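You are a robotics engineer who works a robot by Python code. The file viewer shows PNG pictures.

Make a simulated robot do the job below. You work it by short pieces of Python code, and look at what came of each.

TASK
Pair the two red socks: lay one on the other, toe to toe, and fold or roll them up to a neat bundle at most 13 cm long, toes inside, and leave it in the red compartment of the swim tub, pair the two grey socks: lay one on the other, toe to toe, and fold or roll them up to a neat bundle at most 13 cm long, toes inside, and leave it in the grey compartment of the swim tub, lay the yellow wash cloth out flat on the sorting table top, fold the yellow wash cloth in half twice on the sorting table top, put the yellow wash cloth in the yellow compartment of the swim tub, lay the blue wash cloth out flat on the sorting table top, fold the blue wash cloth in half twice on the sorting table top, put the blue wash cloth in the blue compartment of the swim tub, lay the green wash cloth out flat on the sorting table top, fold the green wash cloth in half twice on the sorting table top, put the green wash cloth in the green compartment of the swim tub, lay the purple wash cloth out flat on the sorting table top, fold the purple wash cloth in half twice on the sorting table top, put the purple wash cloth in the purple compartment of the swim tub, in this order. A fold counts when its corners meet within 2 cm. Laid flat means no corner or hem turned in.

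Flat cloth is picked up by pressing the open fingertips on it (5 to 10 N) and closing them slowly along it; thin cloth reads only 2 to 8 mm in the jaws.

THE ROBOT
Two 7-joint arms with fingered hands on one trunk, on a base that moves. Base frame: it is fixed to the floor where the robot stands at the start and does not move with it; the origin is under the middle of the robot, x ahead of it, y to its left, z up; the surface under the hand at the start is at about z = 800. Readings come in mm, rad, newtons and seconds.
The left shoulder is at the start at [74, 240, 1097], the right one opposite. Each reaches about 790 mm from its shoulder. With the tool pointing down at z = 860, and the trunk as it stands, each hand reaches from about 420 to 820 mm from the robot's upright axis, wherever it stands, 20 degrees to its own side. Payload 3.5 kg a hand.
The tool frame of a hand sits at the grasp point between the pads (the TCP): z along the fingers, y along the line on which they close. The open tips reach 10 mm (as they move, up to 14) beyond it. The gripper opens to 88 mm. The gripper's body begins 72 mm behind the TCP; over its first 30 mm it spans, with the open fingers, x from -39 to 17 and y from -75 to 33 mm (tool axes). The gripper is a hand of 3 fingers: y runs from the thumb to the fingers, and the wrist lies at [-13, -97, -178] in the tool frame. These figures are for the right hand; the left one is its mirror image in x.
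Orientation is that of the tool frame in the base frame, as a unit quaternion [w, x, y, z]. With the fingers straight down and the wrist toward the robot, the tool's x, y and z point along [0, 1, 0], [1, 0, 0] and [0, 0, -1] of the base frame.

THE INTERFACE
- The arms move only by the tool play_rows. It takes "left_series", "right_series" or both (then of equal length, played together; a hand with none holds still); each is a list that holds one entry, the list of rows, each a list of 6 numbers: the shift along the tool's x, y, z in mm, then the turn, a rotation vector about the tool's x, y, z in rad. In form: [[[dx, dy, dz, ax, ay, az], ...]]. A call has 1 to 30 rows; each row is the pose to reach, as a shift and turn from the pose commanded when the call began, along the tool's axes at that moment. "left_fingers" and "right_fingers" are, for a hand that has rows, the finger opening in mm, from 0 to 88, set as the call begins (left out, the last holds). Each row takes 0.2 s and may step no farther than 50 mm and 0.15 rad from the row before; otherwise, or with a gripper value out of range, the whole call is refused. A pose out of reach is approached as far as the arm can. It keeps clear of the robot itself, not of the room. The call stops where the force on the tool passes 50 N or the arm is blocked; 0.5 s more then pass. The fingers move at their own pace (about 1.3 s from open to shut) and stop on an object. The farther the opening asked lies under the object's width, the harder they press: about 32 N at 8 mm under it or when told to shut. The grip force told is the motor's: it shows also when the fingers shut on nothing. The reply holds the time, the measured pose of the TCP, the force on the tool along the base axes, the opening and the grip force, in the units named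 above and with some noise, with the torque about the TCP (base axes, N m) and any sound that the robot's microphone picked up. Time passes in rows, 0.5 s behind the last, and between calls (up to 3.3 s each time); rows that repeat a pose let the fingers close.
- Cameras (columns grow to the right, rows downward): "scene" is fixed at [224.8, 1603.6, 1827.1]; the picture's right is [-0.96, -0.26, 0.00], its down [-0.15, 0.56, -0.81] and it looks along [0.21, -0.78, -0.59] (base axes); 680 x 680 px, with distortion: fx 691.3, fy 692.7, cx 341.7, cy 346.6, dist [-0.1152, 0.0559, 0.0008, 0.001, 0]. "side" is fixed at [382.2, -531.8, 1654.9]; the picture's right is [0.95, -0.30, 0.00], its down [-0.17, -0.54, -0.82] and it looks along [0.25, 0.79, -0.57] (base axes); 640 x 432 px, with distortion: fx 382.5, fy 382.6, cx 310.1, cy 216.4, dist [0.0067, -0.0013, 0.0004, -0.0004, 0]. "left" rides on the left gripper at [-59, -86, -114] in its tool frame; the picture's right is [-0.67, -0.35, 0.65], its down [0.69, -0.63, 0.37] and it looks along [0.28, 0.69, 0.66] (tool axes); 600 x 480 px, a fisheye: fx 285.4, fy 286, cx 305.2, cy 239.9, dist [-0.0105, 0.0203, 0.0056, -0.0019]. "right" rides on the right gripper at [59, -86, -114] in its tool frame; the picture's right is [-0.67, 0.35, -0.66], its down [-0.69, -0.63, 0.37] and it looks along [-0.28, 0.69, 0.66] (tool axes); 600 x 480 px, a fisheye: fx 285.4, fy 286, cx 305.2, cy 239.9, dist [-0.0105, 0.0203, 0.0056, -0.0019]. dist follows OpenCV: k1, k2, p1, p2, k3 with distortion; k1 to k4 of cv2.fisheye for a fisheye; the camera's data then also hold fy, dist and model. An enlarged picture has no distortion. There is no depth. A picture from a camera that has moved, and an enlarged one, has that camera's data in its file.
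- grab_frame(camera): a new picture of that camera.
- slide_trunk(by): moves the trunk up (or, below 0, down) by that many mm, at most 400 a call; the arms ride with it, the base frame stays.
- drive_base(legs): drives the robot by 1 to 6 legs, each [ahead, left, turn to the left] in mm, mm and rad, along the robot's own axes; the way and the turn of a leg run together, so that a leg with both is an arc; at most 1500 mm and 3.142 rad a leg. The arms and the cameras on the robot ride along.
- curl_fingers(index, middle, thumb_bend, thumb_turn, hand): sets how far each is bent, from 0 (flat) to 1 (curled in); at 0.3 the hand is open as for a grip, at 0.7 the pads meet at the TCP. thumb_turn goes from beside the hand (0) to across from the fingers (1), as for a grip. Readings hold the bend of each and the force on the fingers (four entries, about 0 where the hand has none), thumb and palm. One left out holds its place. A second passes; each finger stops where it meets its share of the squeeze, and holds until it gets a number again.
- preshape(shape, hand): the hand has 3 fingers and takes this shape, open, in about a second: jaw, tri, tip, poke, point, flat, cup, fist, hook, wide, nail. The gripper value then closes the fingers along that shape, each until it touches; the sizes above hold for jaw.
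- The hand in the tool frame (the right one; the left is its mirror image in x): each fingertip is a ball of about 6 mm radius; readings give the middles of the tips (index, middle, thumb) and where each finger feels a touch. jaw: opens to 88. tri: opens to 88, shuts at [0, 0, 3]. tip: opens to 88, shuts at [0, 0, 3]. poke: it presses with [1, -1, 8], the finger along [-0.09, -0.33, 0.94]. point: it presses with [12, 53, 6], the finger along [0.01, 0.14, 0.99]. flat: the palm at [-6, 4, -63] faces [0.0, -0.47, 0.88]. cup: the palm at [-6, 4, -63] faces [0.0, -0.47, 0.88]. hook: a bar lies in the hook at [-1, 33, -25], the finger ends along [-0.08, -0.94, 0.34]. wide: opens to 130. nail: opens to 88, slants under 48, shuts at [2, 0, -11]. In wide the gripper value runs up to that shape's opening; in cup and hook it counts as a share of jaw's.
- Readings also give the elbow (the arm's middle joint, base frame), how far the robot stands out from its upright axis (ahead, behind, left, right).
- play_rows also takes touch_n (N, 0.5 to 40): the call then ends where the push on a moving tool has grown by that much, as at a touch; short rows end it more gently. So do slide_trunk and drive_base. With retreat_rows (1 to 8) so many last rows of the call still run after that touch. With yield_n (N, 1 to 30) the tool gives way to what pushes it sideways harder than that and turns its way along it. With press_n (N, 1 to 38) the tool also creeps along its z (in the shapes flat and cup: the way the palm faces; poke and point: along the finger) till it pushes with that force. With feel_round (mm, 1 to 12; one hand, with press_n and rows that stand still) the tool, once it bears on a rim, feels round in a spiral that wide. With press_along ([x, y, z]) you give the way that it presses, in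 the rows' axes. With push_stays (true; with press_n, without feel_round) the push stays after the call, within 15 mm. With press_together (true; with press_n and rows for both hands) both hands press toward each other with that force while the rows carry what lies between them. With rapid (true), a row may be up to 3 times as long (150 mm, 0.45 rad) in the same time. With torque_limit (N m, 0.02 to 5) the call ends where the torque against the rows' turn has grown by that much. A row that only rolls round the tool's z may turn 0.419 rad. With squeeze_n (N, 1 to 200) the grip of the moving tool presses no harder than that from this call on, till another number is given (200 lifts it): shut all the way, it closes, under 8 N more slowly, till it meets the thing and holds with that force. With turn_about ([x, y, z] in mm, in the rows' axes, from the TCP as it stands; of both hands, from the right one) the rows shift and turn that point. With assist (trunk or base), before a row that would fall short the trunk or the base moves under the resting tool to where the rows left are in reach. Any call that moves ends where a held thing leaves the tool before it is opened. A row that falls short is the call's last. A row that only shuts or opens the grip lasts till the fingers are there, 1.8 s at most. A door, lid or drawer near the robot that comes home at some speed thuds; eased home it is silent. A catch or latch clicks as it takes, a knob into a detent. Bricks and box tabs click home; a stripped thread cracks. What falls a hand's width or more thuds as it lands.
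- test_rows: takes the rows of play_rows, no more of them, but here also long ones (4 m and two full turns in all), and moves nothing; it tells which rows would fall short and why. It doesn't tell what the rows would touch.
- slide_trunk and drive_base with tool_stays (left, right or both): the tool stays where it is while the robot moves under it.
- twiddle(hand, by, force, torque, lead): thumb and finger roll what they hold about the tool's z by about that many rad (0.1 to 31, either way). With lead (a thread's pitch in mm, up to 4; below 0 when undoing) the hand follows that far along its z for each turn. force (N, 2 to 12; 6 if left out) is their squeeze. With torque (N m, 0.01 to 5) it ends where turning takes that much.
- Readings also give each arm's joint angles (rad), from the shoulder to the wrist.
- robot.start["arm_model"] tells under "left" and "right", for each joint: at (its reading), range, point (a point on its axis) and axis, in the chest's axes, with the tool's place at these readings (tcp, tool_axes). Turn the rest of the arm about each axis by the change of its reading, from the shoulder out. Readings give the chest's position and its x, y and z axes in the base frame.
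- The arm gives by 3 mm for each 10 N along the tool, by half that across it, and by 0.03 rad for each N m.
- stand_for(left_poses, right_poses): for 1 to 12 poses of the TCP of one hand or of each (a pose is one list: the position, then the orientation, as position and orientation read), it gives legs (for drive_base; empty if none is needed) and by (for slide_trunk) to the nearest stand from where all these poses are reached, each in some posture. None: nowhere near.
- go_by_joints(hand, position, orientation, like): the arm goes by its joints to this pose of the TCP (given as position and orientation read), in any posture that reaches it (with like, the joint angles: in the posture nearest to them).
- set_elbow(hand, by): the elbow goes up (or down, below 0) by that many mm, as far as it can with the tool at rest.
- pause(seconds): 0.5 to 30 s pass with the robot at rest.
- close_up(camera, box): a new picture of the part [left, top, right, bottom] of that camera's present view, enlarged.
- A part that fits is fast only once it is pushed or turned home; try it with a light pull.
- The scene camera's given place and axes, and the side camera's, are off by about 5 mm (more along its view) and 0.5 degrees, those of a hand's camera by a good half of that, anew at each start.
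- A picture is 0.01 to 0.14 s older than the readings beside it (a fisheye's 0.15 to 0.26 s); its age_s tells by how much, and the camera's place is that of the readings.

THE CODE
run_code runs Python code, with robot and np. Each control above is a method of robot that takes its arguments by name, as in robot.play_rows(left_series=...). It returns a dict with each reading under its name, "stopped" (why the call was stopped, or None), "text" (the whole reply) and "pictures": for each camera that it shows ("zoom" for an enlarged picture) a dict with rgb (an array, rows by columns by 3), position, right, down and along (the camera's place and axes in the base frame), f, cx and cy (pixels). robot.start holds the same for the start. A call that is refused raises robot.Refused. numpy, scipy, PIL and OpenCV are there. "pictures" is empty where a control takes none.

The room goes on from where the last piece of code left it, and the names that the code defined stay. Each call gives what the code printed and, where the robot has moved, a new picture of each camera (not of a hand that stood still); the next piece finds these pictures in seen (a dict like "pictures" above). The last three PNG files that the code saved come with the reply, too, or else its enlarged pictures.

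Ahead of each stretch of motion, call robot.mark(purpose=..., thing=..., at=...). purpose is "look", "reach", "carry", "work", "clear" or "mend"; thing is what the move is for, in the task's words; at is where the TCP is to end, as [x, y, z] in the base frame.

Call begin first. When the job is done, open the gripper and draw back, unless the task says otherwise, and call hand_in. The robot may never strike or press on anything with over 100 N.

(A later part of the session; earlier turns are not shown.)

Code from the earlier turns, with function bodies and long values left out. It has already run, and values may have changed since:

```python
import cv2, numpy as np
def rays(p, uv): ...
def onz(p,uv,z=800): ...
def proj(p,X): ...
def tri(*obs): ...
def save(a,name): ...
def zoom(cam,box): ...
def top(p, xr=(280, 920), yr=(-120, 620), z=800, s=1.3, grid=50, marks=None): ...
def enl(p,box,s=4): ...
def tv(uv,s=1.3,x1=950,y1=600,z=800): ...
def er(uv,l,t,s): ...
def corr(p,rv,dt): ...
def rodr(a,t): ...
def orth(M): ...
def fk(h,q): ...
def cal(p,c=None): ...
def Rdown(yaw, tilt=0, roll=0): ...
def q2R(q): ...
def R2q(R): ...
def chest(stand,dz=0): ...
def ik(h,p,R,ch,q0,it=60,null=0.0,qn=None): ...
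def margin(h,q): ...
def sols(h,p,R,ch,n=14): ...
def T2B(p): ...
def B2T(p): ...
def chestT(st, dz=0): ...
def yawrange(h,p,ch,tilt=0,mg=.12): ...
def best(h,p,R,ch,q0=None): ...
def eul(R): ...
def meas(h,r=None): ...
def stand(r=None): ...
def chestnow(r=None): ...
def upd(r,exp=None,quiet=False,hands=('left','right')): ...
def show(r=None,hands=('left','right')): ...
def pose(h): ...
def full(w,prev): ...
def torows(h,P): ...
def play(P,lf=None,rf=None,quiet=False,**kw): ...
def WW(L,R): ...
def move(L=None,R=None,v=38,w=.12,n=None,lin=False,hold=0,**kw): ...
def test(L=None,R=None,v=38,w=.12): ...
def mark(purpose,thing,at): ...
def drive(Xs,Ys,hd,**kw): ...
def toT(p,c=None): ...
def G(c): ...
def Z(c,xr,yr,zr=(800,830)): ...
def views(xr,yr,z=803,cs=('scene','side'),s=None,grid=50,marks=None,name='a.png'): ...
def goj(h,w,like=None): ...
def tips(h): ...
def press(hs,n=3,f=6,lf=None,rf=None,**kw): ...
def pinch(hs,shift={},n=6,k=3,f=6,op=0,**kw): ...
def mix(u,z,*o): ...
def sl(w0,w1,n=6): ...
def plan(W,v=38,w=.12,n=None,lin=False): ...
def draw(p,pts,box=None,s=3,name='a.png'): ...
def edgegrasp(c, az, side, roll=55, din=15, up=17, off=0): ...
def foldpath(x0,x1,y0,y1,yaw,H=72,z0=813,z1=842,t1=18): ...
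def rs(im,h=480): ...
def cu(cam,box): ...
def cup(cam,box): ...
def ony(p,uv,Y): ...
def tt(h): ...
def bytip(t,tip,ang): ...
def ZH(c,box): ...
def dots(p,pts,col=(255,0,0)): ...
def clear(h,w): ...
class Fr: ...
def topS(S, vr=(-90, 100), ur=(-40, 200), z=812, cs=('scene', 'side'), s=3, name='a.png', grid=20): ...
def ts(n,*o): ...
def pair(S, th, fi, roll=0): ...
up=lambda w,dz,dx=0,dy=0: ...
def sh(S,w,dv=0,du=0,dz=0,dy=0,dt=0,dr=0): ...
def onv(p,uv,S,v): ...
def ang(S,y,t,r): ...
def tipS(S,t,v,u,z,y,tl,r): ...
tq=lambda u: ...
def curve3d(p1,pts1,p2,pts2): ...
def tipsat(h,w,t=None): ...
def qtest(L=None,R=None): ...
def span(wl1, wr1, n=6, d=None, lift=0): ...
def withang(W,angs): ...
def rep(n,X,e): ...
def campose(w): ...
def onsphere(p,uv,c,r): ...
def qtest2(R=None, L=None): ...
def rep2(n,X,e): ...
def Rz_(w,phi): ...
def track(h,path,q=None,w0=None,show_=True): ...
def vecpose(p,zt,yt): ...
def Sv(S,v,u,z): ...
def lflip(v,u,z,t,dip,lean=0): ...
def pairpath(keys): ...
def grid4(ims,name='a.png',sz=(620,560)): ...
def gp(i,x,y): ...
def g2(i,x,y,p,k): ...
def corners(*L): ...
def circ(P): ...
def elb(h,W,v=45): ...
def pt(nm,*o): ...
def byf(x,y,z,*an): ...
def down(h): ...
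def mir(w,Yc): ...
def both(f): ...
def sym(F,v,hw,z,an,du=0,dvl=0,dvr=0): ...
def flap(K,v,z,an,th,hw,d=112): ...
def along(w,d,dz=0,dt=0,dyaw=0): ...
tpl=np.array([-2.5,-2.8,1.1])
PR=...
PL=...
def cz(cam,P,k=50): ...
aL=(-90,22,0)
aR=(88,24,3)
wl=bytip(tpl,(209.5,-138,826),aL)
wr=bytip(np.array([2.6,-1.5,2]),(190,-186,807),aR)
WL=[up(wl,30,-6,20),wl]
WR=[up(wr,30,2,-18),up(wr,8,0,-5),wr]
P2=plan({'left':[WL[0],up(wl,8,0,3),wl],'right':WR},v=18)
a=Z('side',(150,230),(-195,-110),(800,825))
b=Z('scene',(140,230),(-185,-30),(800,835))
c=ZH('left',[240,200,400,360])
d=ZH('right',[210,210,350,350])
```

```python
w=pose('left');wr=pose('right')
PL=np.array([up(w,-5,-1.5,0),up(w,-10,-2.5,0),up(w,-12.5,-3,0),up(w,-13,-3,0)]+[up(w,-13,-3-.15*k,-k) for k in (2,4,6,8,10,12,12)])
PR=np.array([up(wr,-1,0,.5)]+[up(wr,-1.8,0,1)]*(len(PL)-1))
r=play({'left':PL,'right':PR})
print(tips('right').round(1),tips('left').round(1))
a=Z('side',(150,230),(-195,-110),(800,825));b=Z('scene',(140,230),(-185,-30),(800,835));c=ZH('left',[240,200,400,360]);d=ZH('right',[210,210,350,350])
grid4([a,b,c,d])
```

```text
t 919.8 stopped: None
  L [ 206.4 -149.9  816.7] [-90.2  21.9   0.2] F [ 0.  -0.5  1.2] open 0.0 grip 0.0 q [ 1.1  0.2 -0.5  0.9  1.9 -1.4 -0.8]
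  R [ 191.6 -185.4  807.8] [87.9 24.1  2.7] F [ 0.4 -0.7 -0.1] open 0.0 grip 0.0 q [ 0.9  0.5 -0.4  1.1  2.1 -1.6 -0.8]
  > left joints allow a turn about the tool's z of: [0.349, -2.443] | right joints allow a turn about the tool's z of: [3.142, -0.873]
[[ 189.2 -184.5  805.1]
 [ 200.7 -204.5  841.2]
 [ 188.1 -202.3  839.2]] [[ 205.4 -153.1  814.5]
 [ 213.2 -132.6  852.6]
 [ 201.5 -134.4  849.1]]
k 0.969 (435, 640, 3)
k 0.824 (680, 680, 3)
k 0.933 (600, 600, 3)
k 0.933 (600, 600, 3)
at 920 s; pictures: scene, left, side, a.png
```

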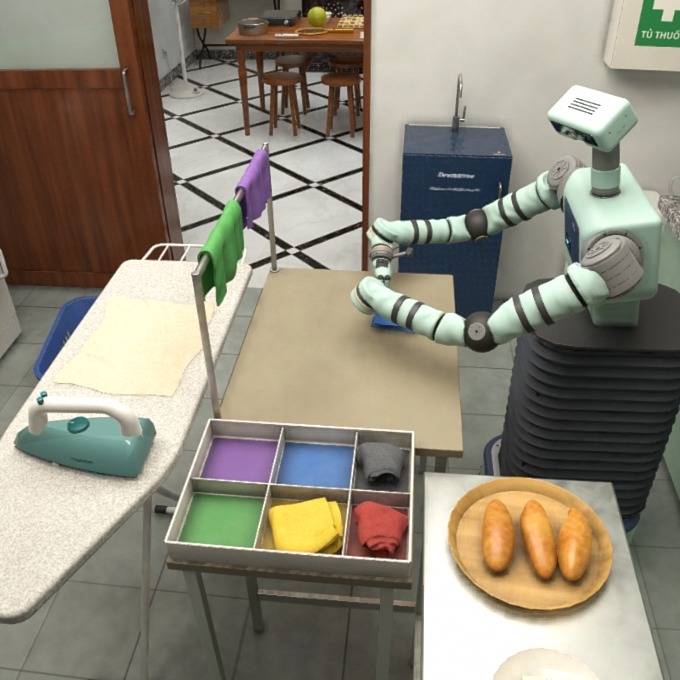

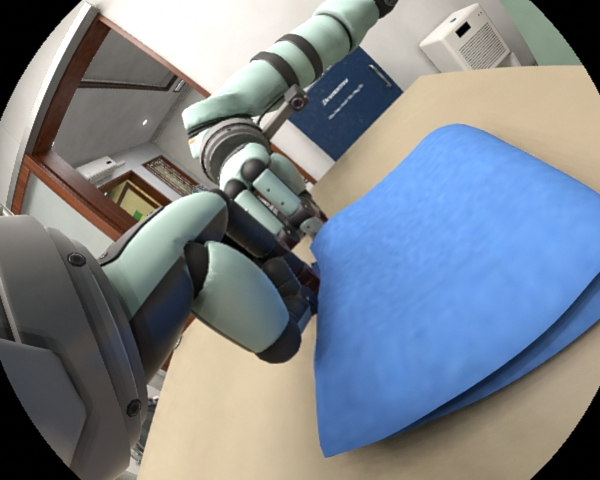

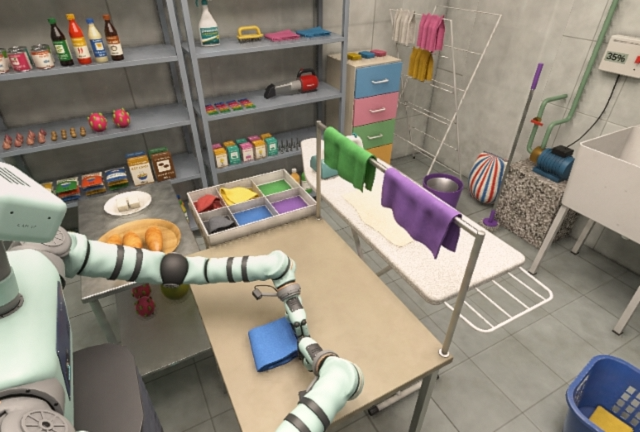

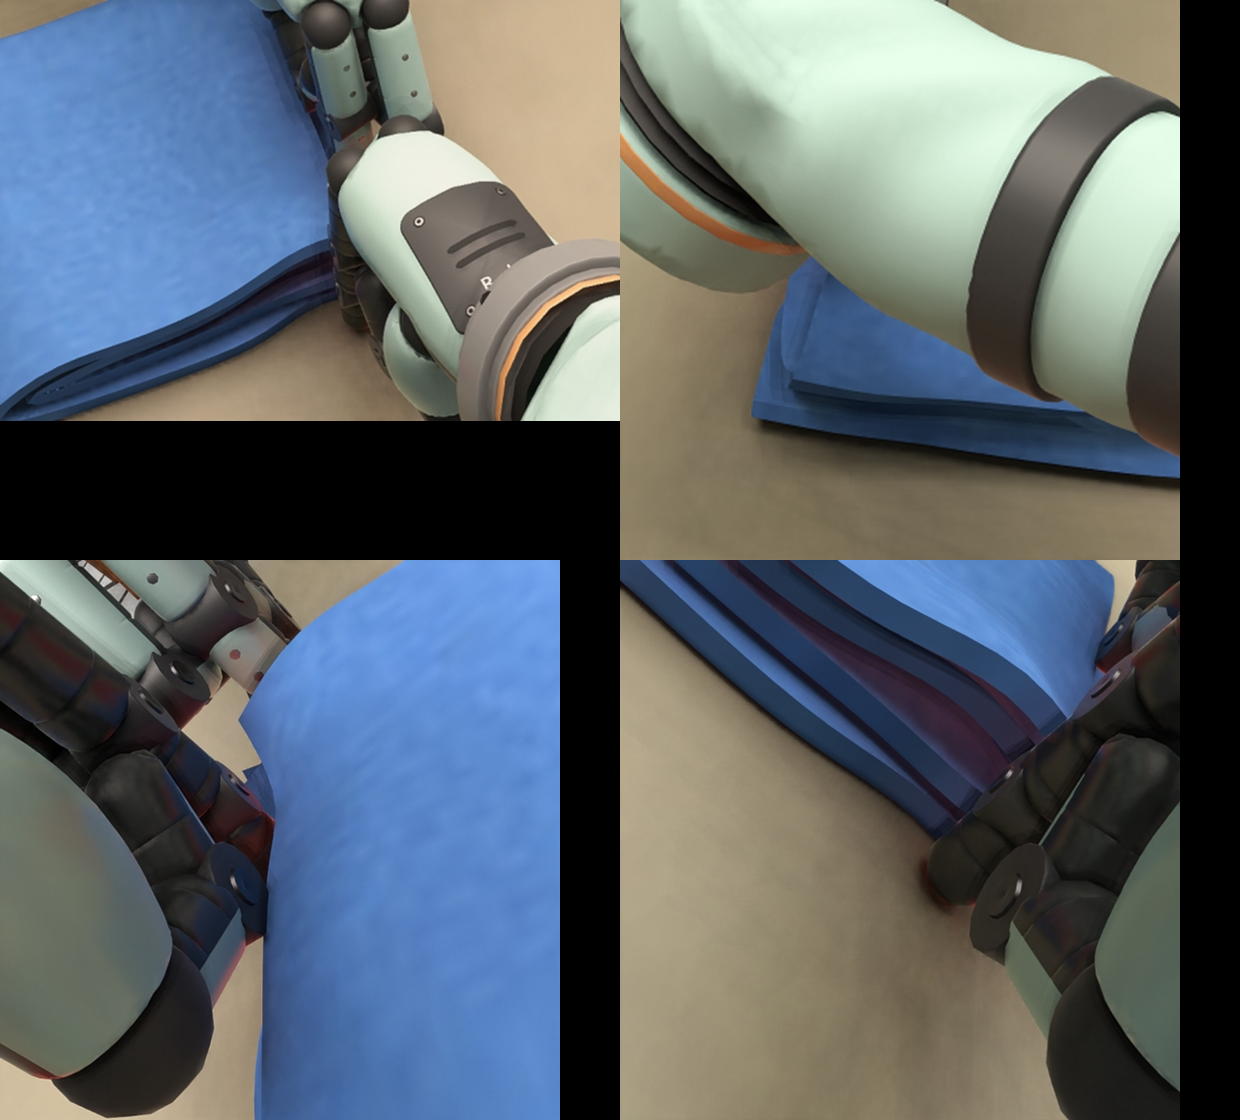

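```python
wl=pose('left');wr=pose('right')
mark('clear','blue wash cloth',up(wr,70,0,-45))
PL=np.array([up(wl,4,2,0),up(wl,12,4,1),up(wl,22,4,6),up(wl,32,2,16),up(wl,42,-6,30),up(wl,50,-16,46),up(wl,54,-26,60),up(wl,56,-34,70),up(wl,56,-40,76),up(wl,56,-42,78)])
PR=np.array([wr,wr,wr,up(wr,2,0,-5),up(wr,10,2,-14),up(wr,26,5,-26),up(wr,46,10,-38),up(wr,62,14,-46),up(wr,72,16,-50),up(wr,75,16,-51)])
PL[:,4]=np.linspace(22,12,10);PR[:,4]=np.r_[24,24,24,np.linspace(23,16,7)]
r=play({'left':PL,'right':PR})
a=Z('side',(170,230),(-190,-130),(800,825));b=Z('scene',(170,230),(-190,-130),(800,825));c=cz('left',[207,-172,812],35);d=cz('right',[207,-172,812],40)
grid4([a,b,c,d])
```

```text
t 922.4 stopped: None
  L [165.4 -71.6 871.2] [-89.8  12.1  -0. ] F [ 0.  -0.3 -0.5] open 0.0 grip 0.1 q [ 1.   0.5 -0.5  1.4  2.  -1.6 -0.4]
  R [ 207.  -236.2  884.5] [87.8 16.   3.2] F [ 0.9 -0.7 -0.1] open 0.0 grip 0.1 q [ 1.   0.6 -0.4  1.2  2.2 -1.7 -0.6]
  > left joints allow a turn about the tool's z of: [3.665, -2.269] | right joints allow a turn about the tool's z of: [2.618, -0.873]
k 0.969 (435, 640, 3)
k 0.824 (680, 680, 3)
k 0.933 (600, 600, 3)
k 0.933 (600, 600, 3)
at 922 s; pictures: scene, right, left, side, a.png
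```

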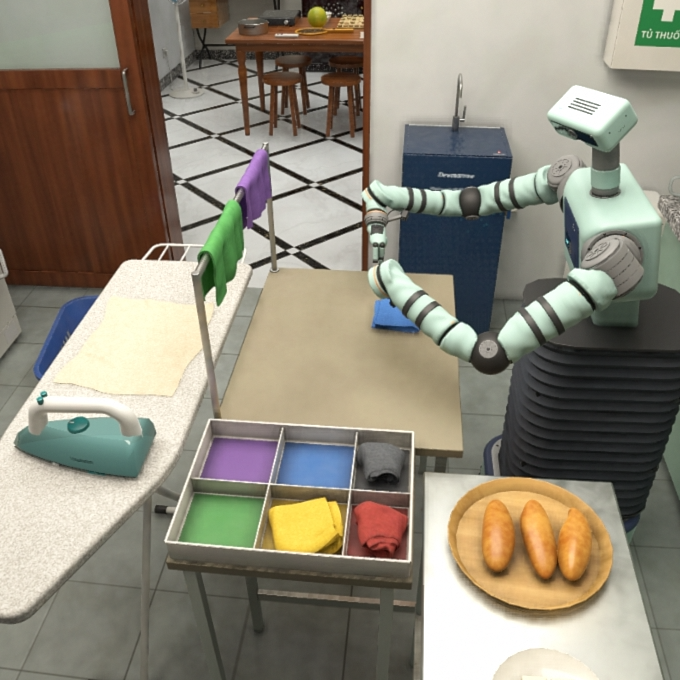

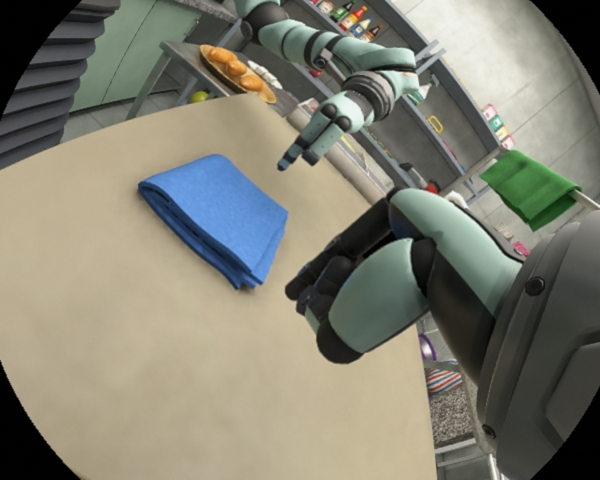

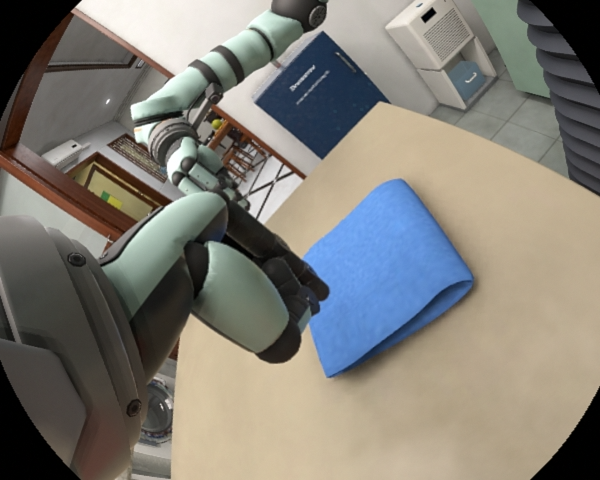

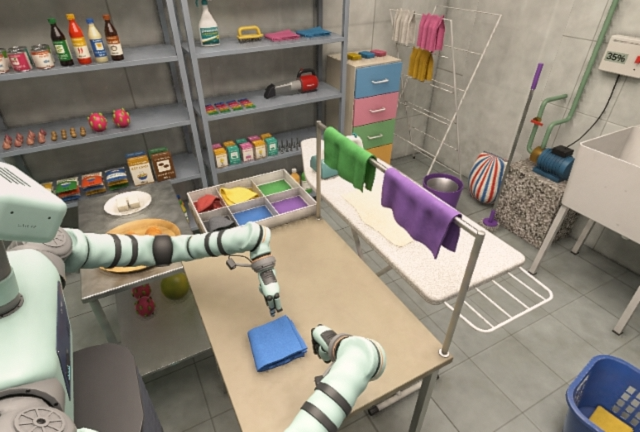

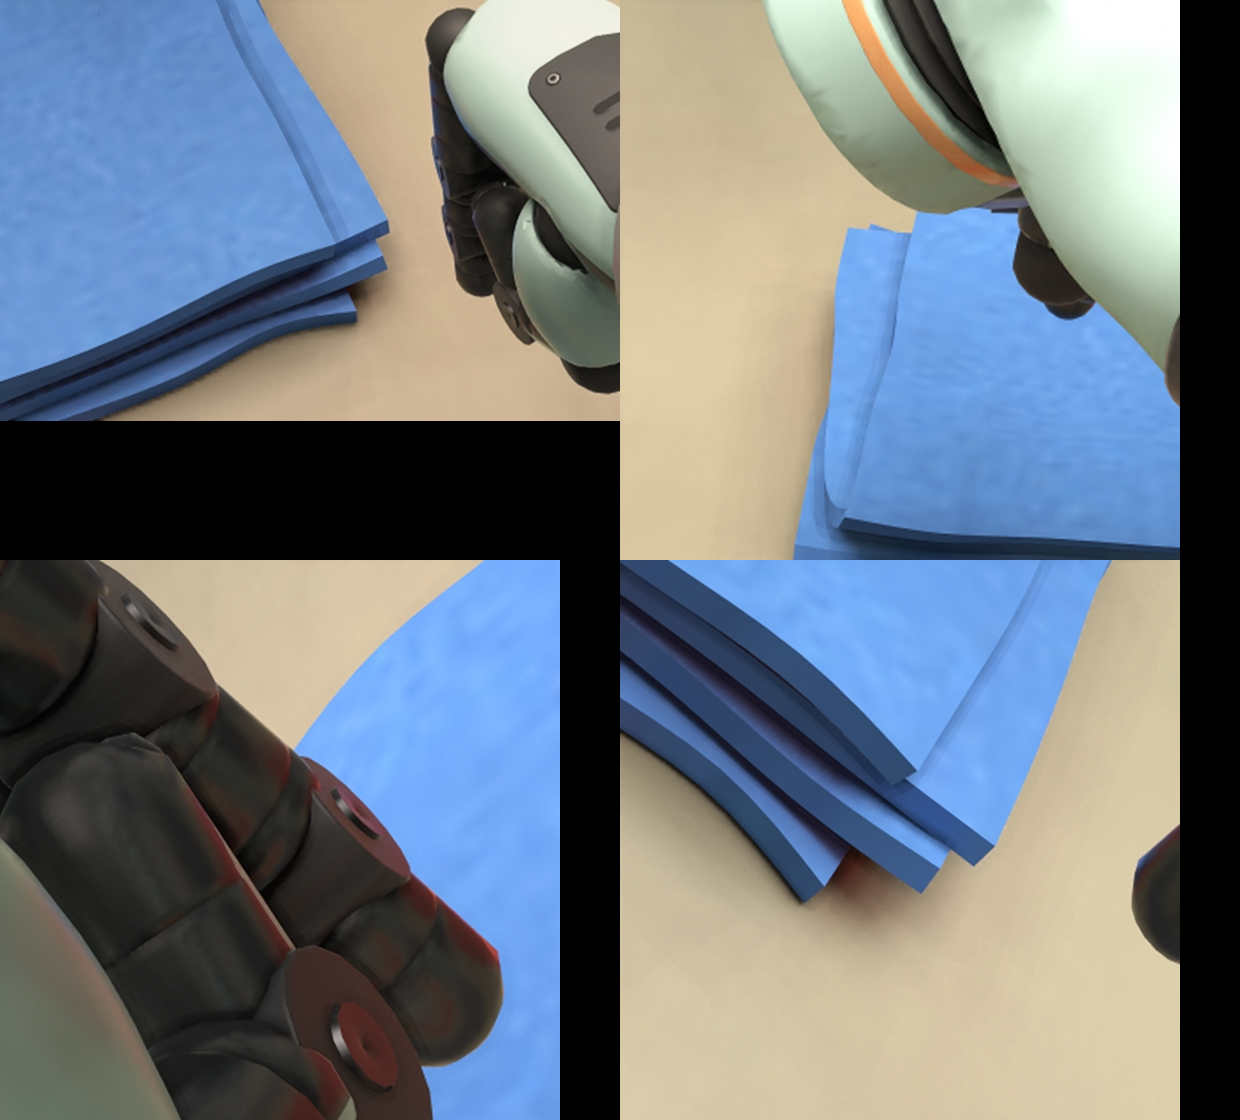

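```python
P=corners([gp(0,334,246),gp(3,916,771)],[gp(0,388,221),gp(1,848,228),gp(3,994,846)],[gp(0,383,257),gp(1,871,224),gp(3,939,870)],[gp(0,356,312),gp(3,823,884)])
print('T4 by z',onz(*gp(0,356,312),804.5).round(1),onz(*gp(0,356,322),800).round(1),onz(*gp(3,823,884),804.5).round(1),'T1',onz(*gp(0,334,246),820.5).round(1))
```

```text
T1 [ 198.7 -176.8  823.1] [1.2, 1.2]
T2 [ 214.3 -172.5  817.4] [0.8, 0.5, 1.3]
T3 [ 209.7 -179.1  814.6] [0.8, 0.6, 1.4]
T4 [ 200.2 -183.9  805.8] [0.9, 0.9]
{'12': (17, 16), '13': (14, 11), '14': (19, 7), '23': (8, 8), '24': (22, 18), '34': (14, 11)}
T4 by z [ 199.6 -183.2  804.5] [ 199.7 -182.8  800. ] [ 201.6 -182.4  804.5] T1 [ 198.3 -175.2  820.5]
at 922 s; pictures: none, as the robot has not moved
```

```python
def trailer(f0,th0,th1,pulls,l=100,n=40):
    # finger path that swings a packet (trailer of length l); th = heading pivot->finger; pulls=[(u0,u1,dist)], u in 0..1
    U=np.linspace(0,1,400);sm=lambda u:np.clip(u,0,1)**2*(3-2*np.clip(u,0,1))
    TH=np.radians(th0+(th1-th0)*sm(U/.88)*.5+(th1-th0)*np.clip(U/.88,0,1)*.5)
    s=sum(d_*sm((U-a_)/(b_-a_)) for a_,b_,d_ in pulls)
    E=np.c_[np.cos(TH),np.sin(TH)];Pv=np.array(f0)-l*E[0]+np.cumsum(np.r_[0,np.diff(s)][:,None]*E,0)
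    F_=Pv+l*E;i=np.linspace(0,399,n+1).astype(int)
    return F_[i],np.degrees(TH[i])
f0=(171,-145)
F_,TH_=trailer(f0,-50,-205,[(0,.3,45),(.1,.45,18),(.72,1,42)],n=29)
print(np.c_[F_,TH_][::3].round(),F_[-1],np.linalg.norm(np.diff(F_,axis=0),axis=1).max())
tpr=np.array([2.6,-2.5,1.5])
ROT=[bytip(tpr,(f[0],f[1],822),(88+(t+50),8,0)) for f,t in zip(F_,TH_)]
w0=up(ROT[0],8);WR=[up(w0,35,10,-25),w0];WL=[(140,-10,895,-86,18,0),(110,80,900,-80,25,0)]
print(qtest2(R=WR+ROT[::4]+[ROT[-1]],L=WL+[WL[-1]]*(len(ROT[::4])+1)))
q=track('right',WR+ROT[::4]+[ROT[-1]])
```

```text
[[ 171. -145.  -50.]
 [ 160. -167.  -62.]
 [ 141. -201.  -79.]
 [ 107. -220.  -99.]
 [  69. -212. -122.]
 [  40. -186. -144.]
 [  24. -152. -166.]
 [  21. -120. -184.]
 [  13.  -90. -200.]
 [  -3.  -73. -205.]] [ -9.  -70.1] 14.33739450908166
right hand would fall short: row 8, 9, 10, 11 (row 8: the arm would meet the robot's body; short by 11.0 mm and 0.105 rad; another posture of the arm reaches the last pose; with assist the robot looks for a place from which the rows are in reach)
[ 1.1  0.6 -0.6  1.4  2.  -1.5 -0.4] 0.0 elb [ -40. -449.  975.] z [ 0.   0.1 -1. ] y [0.  1.  0.1] wr [ 192. -289. 1030.]
[ 1.   0.5 -0.7  1.4  1.9 -1.4 -0.4] 0.0 elb [ -44. -437.  960.] z [ 0.   0.1 -1. ] y [0.  1.  0.1] wr [ 182. -264.  995.]
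[ 1.   0.5 -0.7  1.4  1.9 -1.4 -0.5] 0.0 elb [ -46. -436.  957.] z [ 0.   0.1 -1. ] y [0.  1.  0.1] wr [ 182. -264.  987.]
[ 0.9  0.7 -0.7  1.6  1.7 -1.2 -0.1] 0.0 elb [ -76. -492.  956.] z [ 0.1  0.1 -1. ] y [0.3 0.9 0.1] wr [ 131. -295.  987.]
[ 0.8  0.9 -0.8  2.   1.2 -1.1  0.6] 0.0 elb [-118. -547.  966.] z [ 0.1  0.1 -1. ] y [0.7 0.7 0.1] wr [  47. -314.  987.]
[ 0.6  0.7 -0.7  2.3  0.8 -1.8  1.4] 0.0 elb [-158. -503.  890.] z [ 0.1  0.  -1. ] y [0.9 0.3 0.1] wr [ -41. -260.  987.]
[ 0.3 -0.  -0.6  2.2  0.2 -2.2  1.5] 0.0 elb [-251. -320.  813.] z [ 0.1 -0.  -1. ] y [ 1.  -0.2  0.1] wr [ -86. -162.  987.]
[ 0.3 -0.4 -0.7  1.9 -0.2 -2.4  1.9] 0.0 elb [-271. -217.  839.] z [ 0.1 -0.1 -1. ] y [ 0.8 -0.7  0.1] wr [-79. -64. 987.]
[ 0.4 -0.4 -0.6  1.6 -0.1 -2.8  2.5] 116.1 elb [-247. -208.  847.] z [ 0.1 -0.1 -1. ] y [ 0.5 -0.9  0.1] wr [-57.   6. 987.]
[ 0.3 -0.4 -0.6  1.6 -0.1 -2.9  2.7] 177.8 elb [-262. -210.  844.] z [ 0.1 -0.1 -1. ] y [ 0.4 -0.9  0.1] wr [-68.  32. 987.]
[ 0.3 -0.4 -0.7  1.6 -0.1 -2.9  2.7] 178.9 elb [-264. -210.  844.] z [ 0.1 -0.1 -1. ] y [ 0.4 -0.9  0.1] wr [-70.  33. 987.]
at 922 s; pictures: scene, side
```

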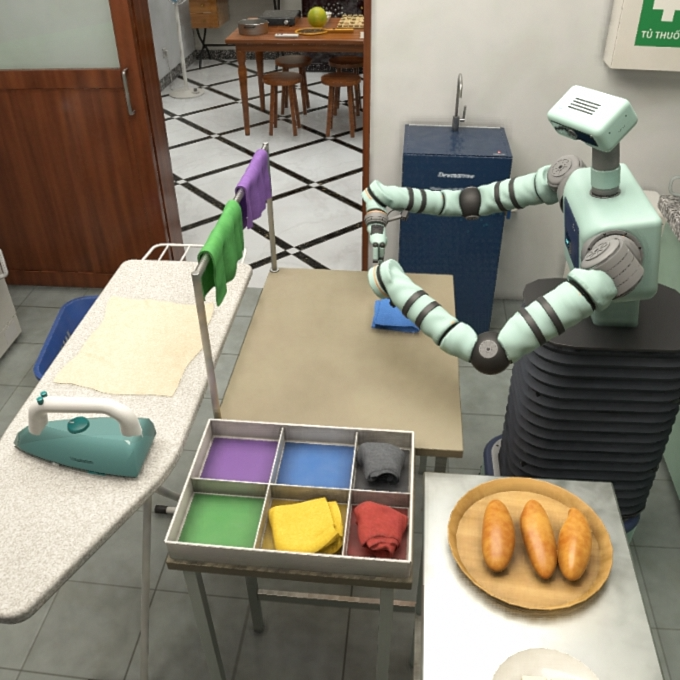

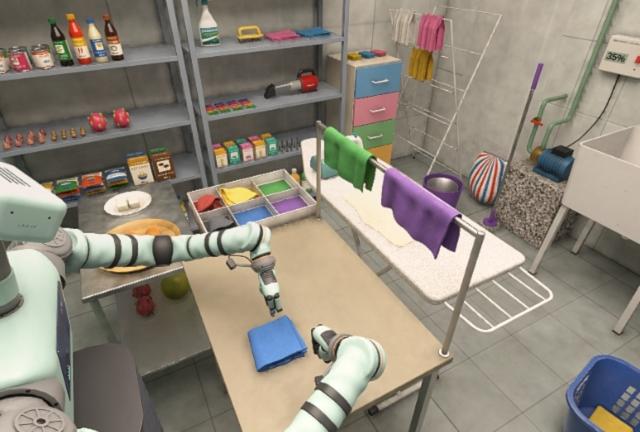

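```python
F_,TH_=trailer(f0,-50,-205,[(0,.3,50),(.1,.45,18),(.72,1,28)],n=29);print(F_[-1],F_[:,0].min())
for y0,y1,t0,t1 in [(125,-15,-5,5),(135,-15,-8,5),(130,-25,-8,0)]:
    ROT=[bytip(tpr,(f[0],f[1],822),(y0+(y1-y0)*(t+50)/-155,t0+(t1-t0)*(t+50)/-155,0)) for f,t in zip(F_,TH_)]
    w0=up(ROT[0],8);WR=[up(w0,35,10,-25),w0]
    print('R',y0,y1,qtest2(R=WR+ROT[::4]+[ROT[-1]],L=WL+[WL[-1]]*(len(ROT[::4])+1)))
for y0,y1,t0,t1 in [(55,-100,-8,10),(40,-105,-5,10)]:
    ROT=[bytip(tpl,(f[0],f[1],822),(y0+(y1-y0)*(t+50)/-155,t0+(t1-t0)*(t+50)/-155,0)) for f,t in zip(F_,TH_)]
    w0=up(ROT[0],8);W=[(165,-100,875,-20,0,0),w0];Rw=(150,-380,900,80,16,0)
    print('L',y0,y1,qtest2(L=W+ROT[::4]+[ROT[-1]],R=[Rw]*(len(ROT[::4])+3)))
```

```text
[  5.7 -79.7] 5.676152727571889
R 125 -15 every row is in reach
R 135 -15 every row is in reach
R 130 -25 right hand would fall short: row 10, 11 (row 10: the arm would meet the robot's body; short by 12.0 mm and 0.052 rad; the last pose is in reach with the trunk moved by -50.0 mm; with assist the robot looks for a place from which the rows are in reach)
L 55 -100 every row is in reach
L 40 -105 every row is in reach
at 922 s; pictures: scene, side
```

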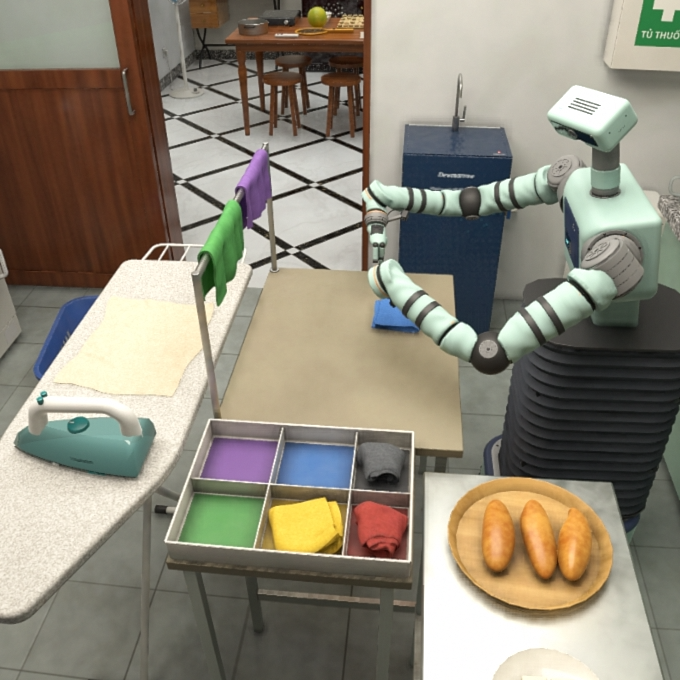

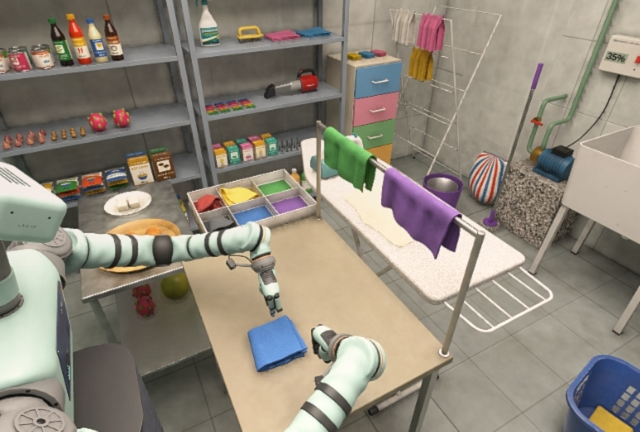

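```python
y0,y1,t0,t1=130,-13,-4,5
ROT=[bytip(tpr,(f[0],f[1],822),(y0+(y1-y0)*(t+50)/-155,t0+(t1-t0)*(t+50)/-155,0)) for f,t in zip(F_,TH_)]
w0=up(ROT[0],4);WR=[(185,-185,870,112,4,1),up(w0,14,2,-4),w0];WL=[(150,-30,888,-88,15,0),(125,30,898,-84,20,0),(100,70,900,-80,25,0)]
print(qtest2(R=WR+ROT[::4]+[ROT[-1]],L=WL+[WL[-1]]*(len(ROT[::4])+1)))
mark('reach','blue wash cloth',w0)
r=move(L=WL,R=WR,v=22)
r=play({'right':np.repeat([pose('right')],5,0)},press_n=2.5,press_along=down('right'))
print(tt('right')[0],tips('right').round(1))
a=Z('side',(70,230),(-190,-40),(800,825));b=Z('scene',(70,230),(-190,-40),(800,825));c=cz('left',[150,-120,812],90);d=G('right')
grid4([a,b,c,d])
```

```text
every row is in reach
t 925.7 stopped: None
  L [101.6  70.8 898.5] [-80.3  24.9   0.2] F [0.4 0.  0.8] open 0.0 grip 0.0 q [ 0.6  0.8 -0.1  1.8  2.2 -1.5 -0.5]
  R [ 171.5 -140.5  824.5] [129.7  -3.7  -0.2] F [-0.5  0.4  1.3] open 0.0 grip 0.1 q [ 1.3  0.3 -0.7  0.9  2.2 -2.1 -0.9]
  > left joints allow a turn about the tool's z of: [3.84, -2.269] | right joints allow a turn about the tool's z of: [3.316, -0.524]
t 927.2 stopped: None
  R [ 171.2 -140.4  824. ] [129.7  -3.7  -0.2] F [-1.   0.7  1.7] open 0.0 grip 0.1 q [ 1.3  0.3 -0.7  0.9  2.2 -2.1 -0.9]
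  > right joints allow a turn about the tool's z of: [3.316, -0.524]
[1.6 0.9 2.4] [[ 169.5 -140.9  821.5]
 [ 177.8 -136.1  862.7]
 [ 167.9 -143.7  859.5]]
k 0.969 (435, 640, 3)
k 0.824 (680, 680, 3)
k 0.933 (600, 600, 3)
k 1.033 (480, 600, 3)
at 927 s; pictures: scene, right, left, side, a.png
```

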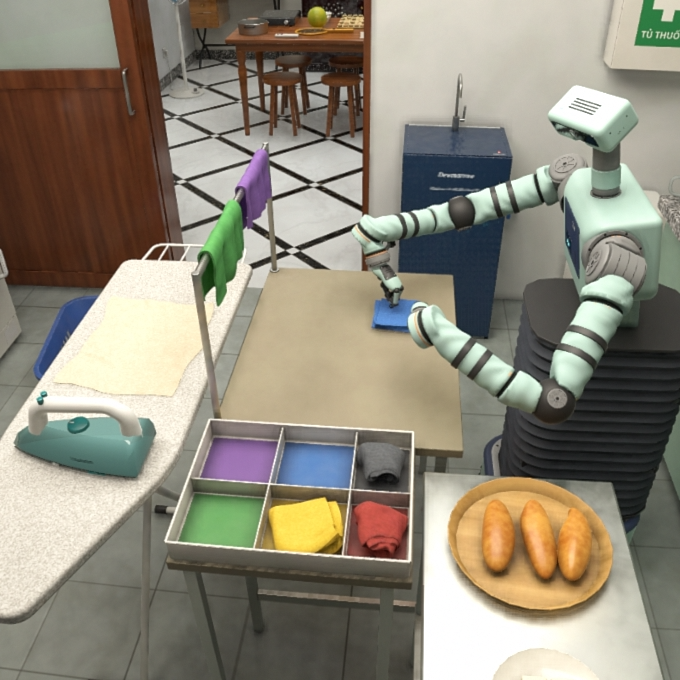

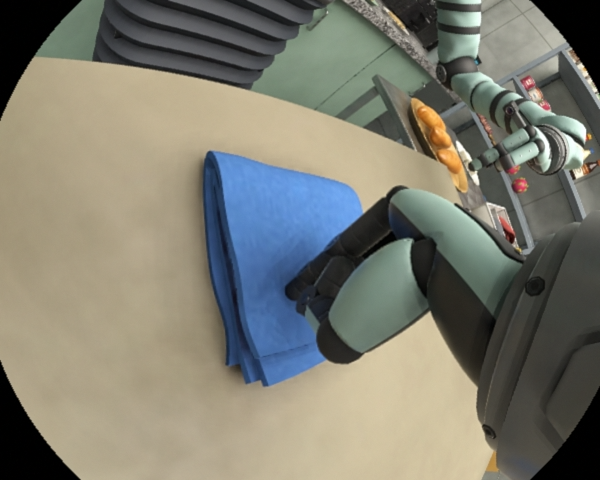

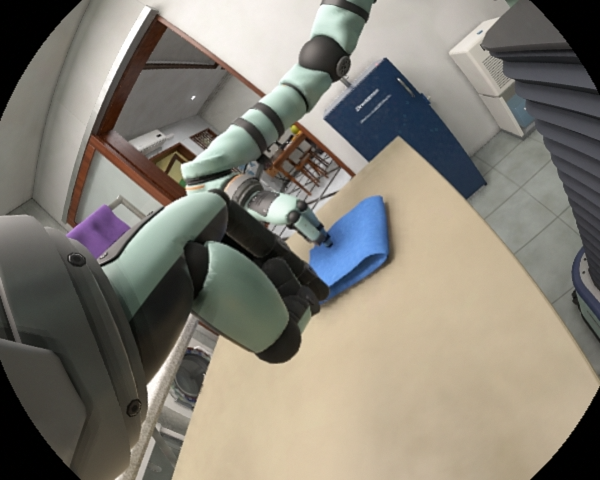

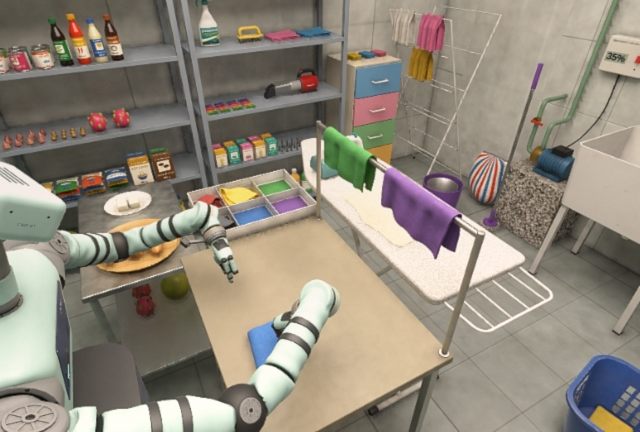

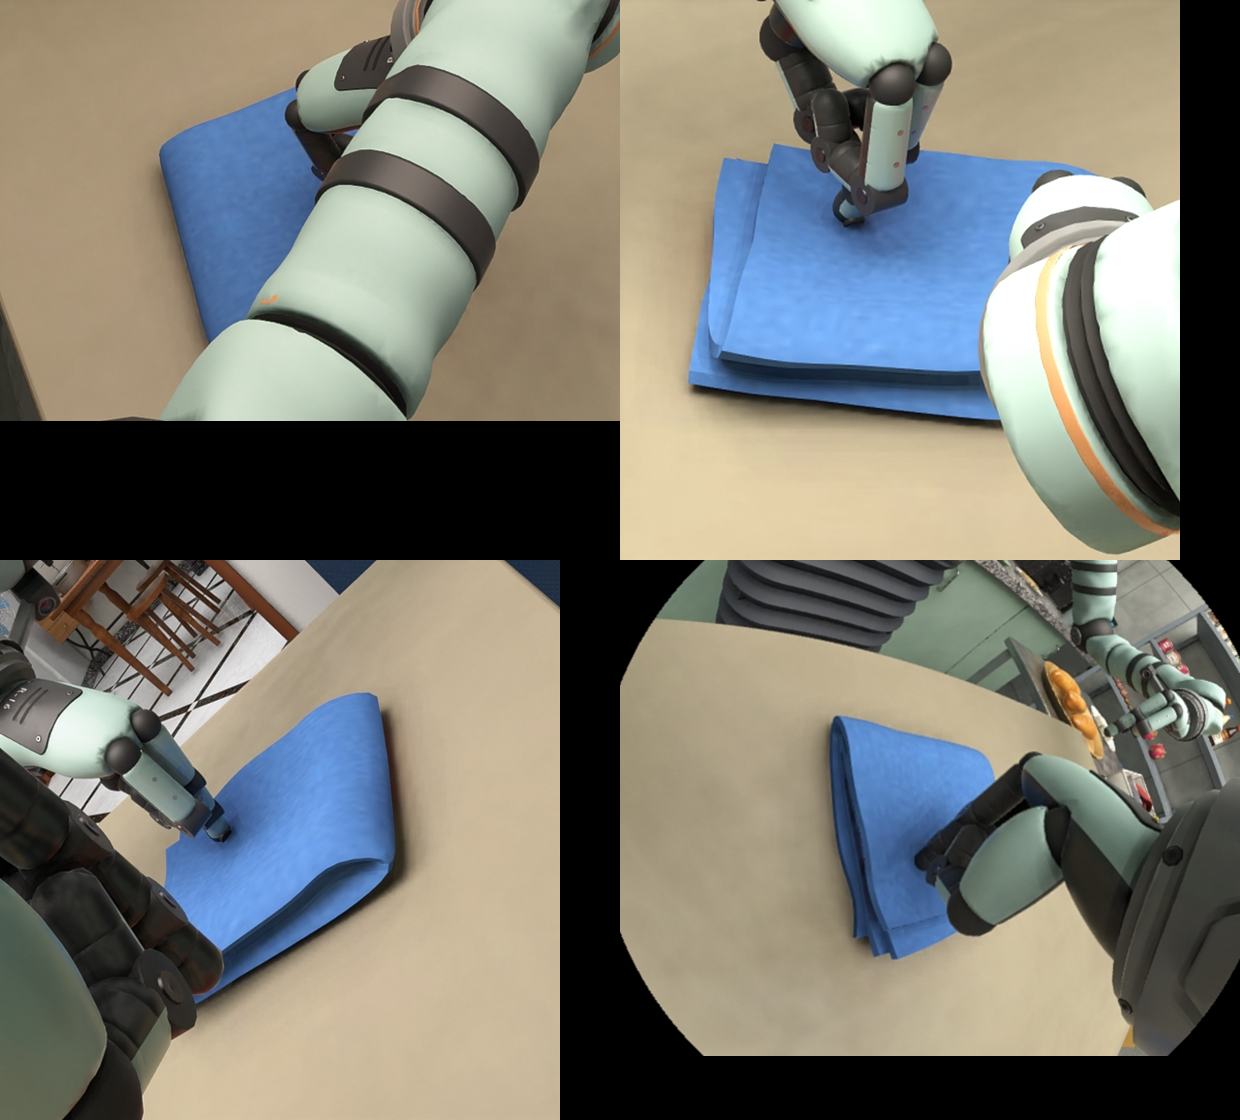

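```python
w=pose('right');tpr=tt('right')[0];zt_=tips('right')[0][2]
ROT=np.array([bytip(tpr,(f[0]-1.5*(1-k/29),f[1]+4*(1-k/29),zt_-.5),(y0+(y1-y0)*(t+50)/-155,t0+(t1-t0)*(t+50)/-155,0)) for k,(f,t) in enumerate(zip(F_,TH_))])
print(w.round(1),ROT[0].round(1),np.abs(np.diff(ROT[:,3])).max())
mark('carry','blue wash cloth',ROT[-1])
r=play({'right':ROT[1:26]},press_n=2.5,press_along=down('right'))
print(tt('right')[0],tips('right').round(1))
a=Z('side',(-40,200),(-220,-20),(800,825));b=Z('scene',(-40,200),(-220,-20),(800,825));c=G('left');d=G('right')
grid4([a,b,c,d])
```

```text
[ 171.5 -140.5  824.5  130.    -4.     0. ] [ 171.2 -140.5  823.5  130.    -4.     0. ] 7.112562704466782
t 932.8 stopped: None
  R [ 15.3 -90.6 820.6] [-11.5   4.7   0.6] F [ 0.1 -0.6  3.6] open 0.0 grip 0.0 q [ 0.5 -0.1 -0.8  2.1  0.4 -2.5  1.9]
  > right joints allow a turn about the tool's z of: [0.0, -6.109]
[ 3.4 -3.8 -0.4] [[ 12.2 -86.5 820.7]
 [  7.2 -97.5 858.6]
 [ 10.7 -85.4 855.7]]
k 0.969 (435, 640, 3)
k 0.824 (680, 680, 3)
k 1.033 (480, 600, 3)
k 1.033 (480, 600, 3)
at 933 s; pictures: scene, right, side, a.png
```

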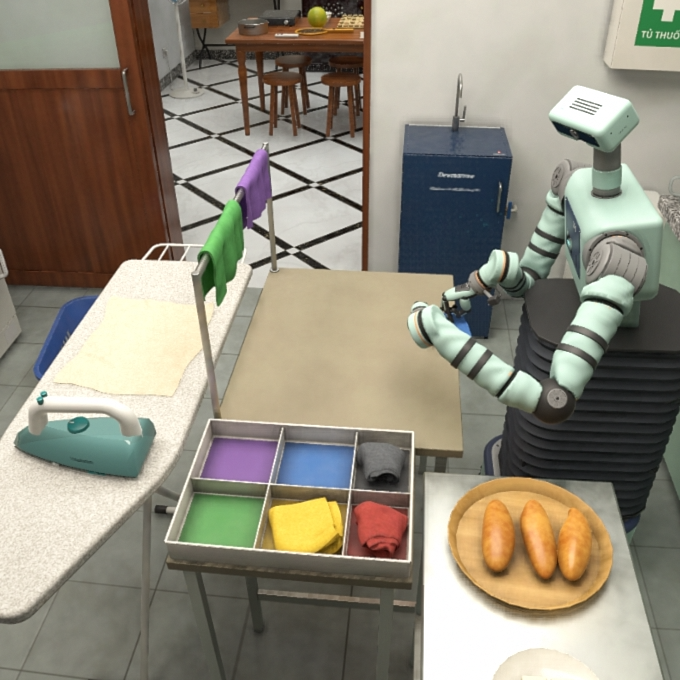

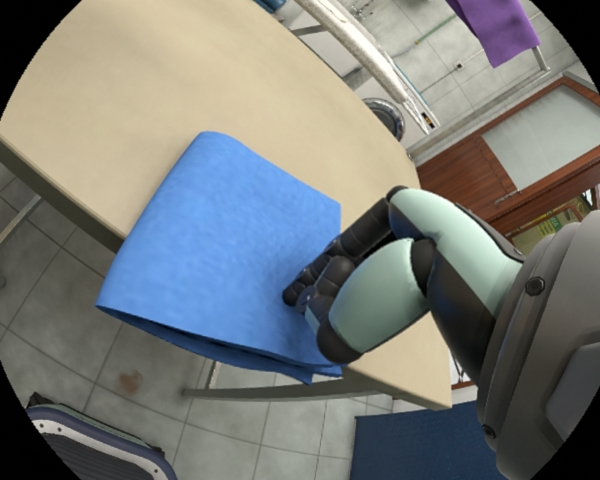

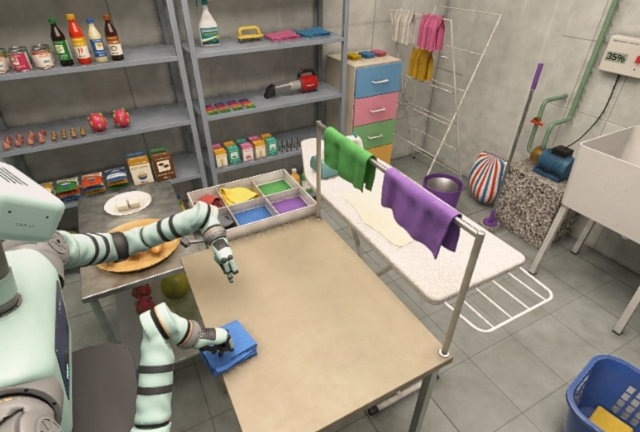

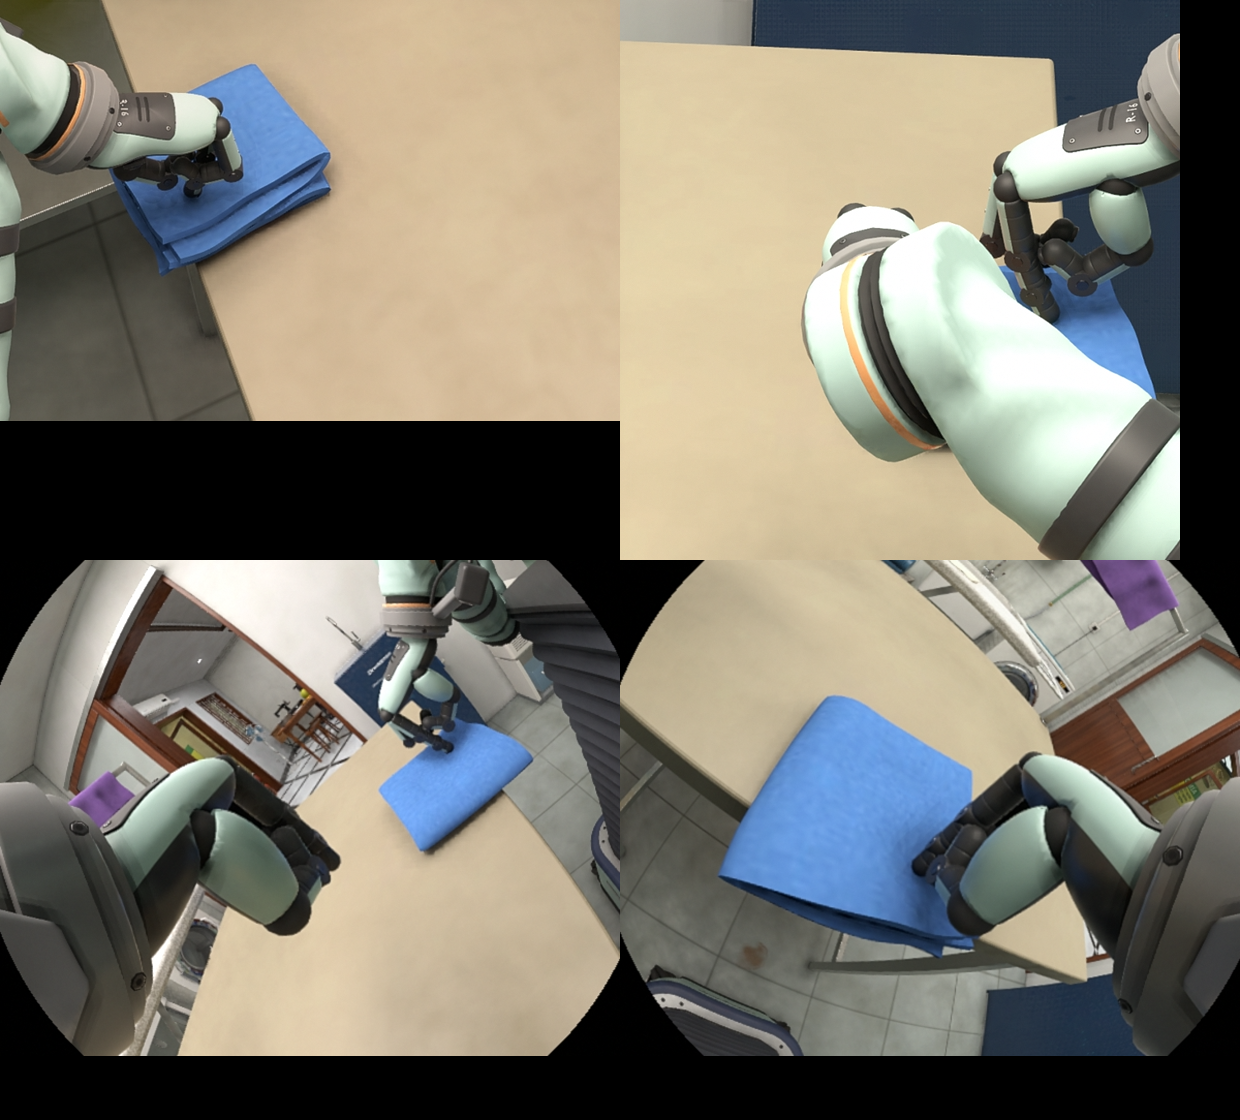

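```python
KS=[.969,.824,1.033,1.033]
A1=pt('foldR(near-left)',gp(2,531,758),gp(3,720,876));A2=pt('foldL(far-left)',gp(0,253,66),gp(2,427,850),gp(3,832,698));A3=pt('flap crease',gp(0,329,155),gp(2,380,790),gp(3,970,772))
A4=onz(*gp(0,163,262),812);print('corner',A4.round())
print('diag',np.degrees(np.arctan2(A2[1]-A4[1],A2[0]-A4[0])),'centre',((A1+A2+A3+A4)/4).round())
def sim(Fp,th0,l):
    th=np.radians(th0)
    for a_,b_ in zip(Fp,Fp[1:]):
        for k in range(10):
            d_=(b_-a_)/10;th+=(np.cos(th)*d_[1]-np.sin(th)*d_[0])/l
    return np.degrees(th)
for l in (90,100,110,120,140): print(l,sim(F_[:26],-52,l)+180,sim(F_[:26],-44,l)+180)
```

```text
foldR(near-left) [-36.  -8. 804.] [0.8, 0.8]
foldL(far-left) [ 83.   0. 809.] [0.5, 5.2, 5.0]
flap crease [ 102. -109.  824.] [0.2, 1.5, 1.6]
corner [ -20. -128.  812.]
diag 51.199918128183995 centre [ 32. -61. 812.]
90 -35.655971939676704 -33.22318725190206
100 -24.05352237520347 -20.285063450274095
110 -12.067282796610641 -6.757971664874987
120 -0.1481192865141452 6.759780263630603
140 22.013112971792225 31.731917436789587
at 933 s; pictures: none, as the robot has not moved
```

```python
pv=tips('right')[0][:2];rel=np.array([68,8])-pv
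def rot2(v,deg): a_=np.radians(deg);return np.array([v[0]*np.cos(a_)-v[1]*np.sin(a_),v[0]*np.sin(a_)+v[1]*np.cos(a_)])
tpl=tt('left')[0]
arc=[bytip(tpl,(*(pv+rot2(rel,-g)),809.5),(-85-g*.2,17,0)) for g in (0,15,30,45,60,77)]
W=[up(arc[0],30,5,25),up(arc[0],3,0,8)]+arc
print(qtest2(L=W));E=elb('left',W)
mark('carry','blue wash cloth',arc[-1])
r=move(L=W,v=15)
print(tips('right').round(1)[0],tips('left').round(1)[0],r['right_ft_force'])
a=Z('side',(-60,140),(-200,0),(800,825));b=Z('scene',(-60,140),(-200,0),(800,825));c=G('left');d=G('right')
grid4([a,b,c,d])
```

```text
every row is in reach
left elbow lowest [-144.  309.  919.    0.] end [-64. 202. 929.   0.] maxerr 0.0 q [ 1.   0.4 -0.7  1.4  2.  -1.4 -0.7]
t 937.7 stopped: None
  L [ 119.8 -119.2  812.5] [-100.4   17.2    0. ] F [-0.6  0.5 -0.1] open 0.0 grip 0.1 q [ 0.9  0.4 -0.6  1.4  2.  -1.6 -0.6]
  > left joints allow a turn about the tool's z of: [3.491, -1.745]
[ 12.4 -87.2 819.9] [ 117.4 -119.9  810.8] [1.5, 0.0, 4.1]
k 0.969 (435, 640, 3)
k 0.824 (680, 680, 3)
k 1.033 (480, 600, 3)
k 1.033 (480, 600, 3)
at 938 s; pictures: scene, left, side, a.png
```

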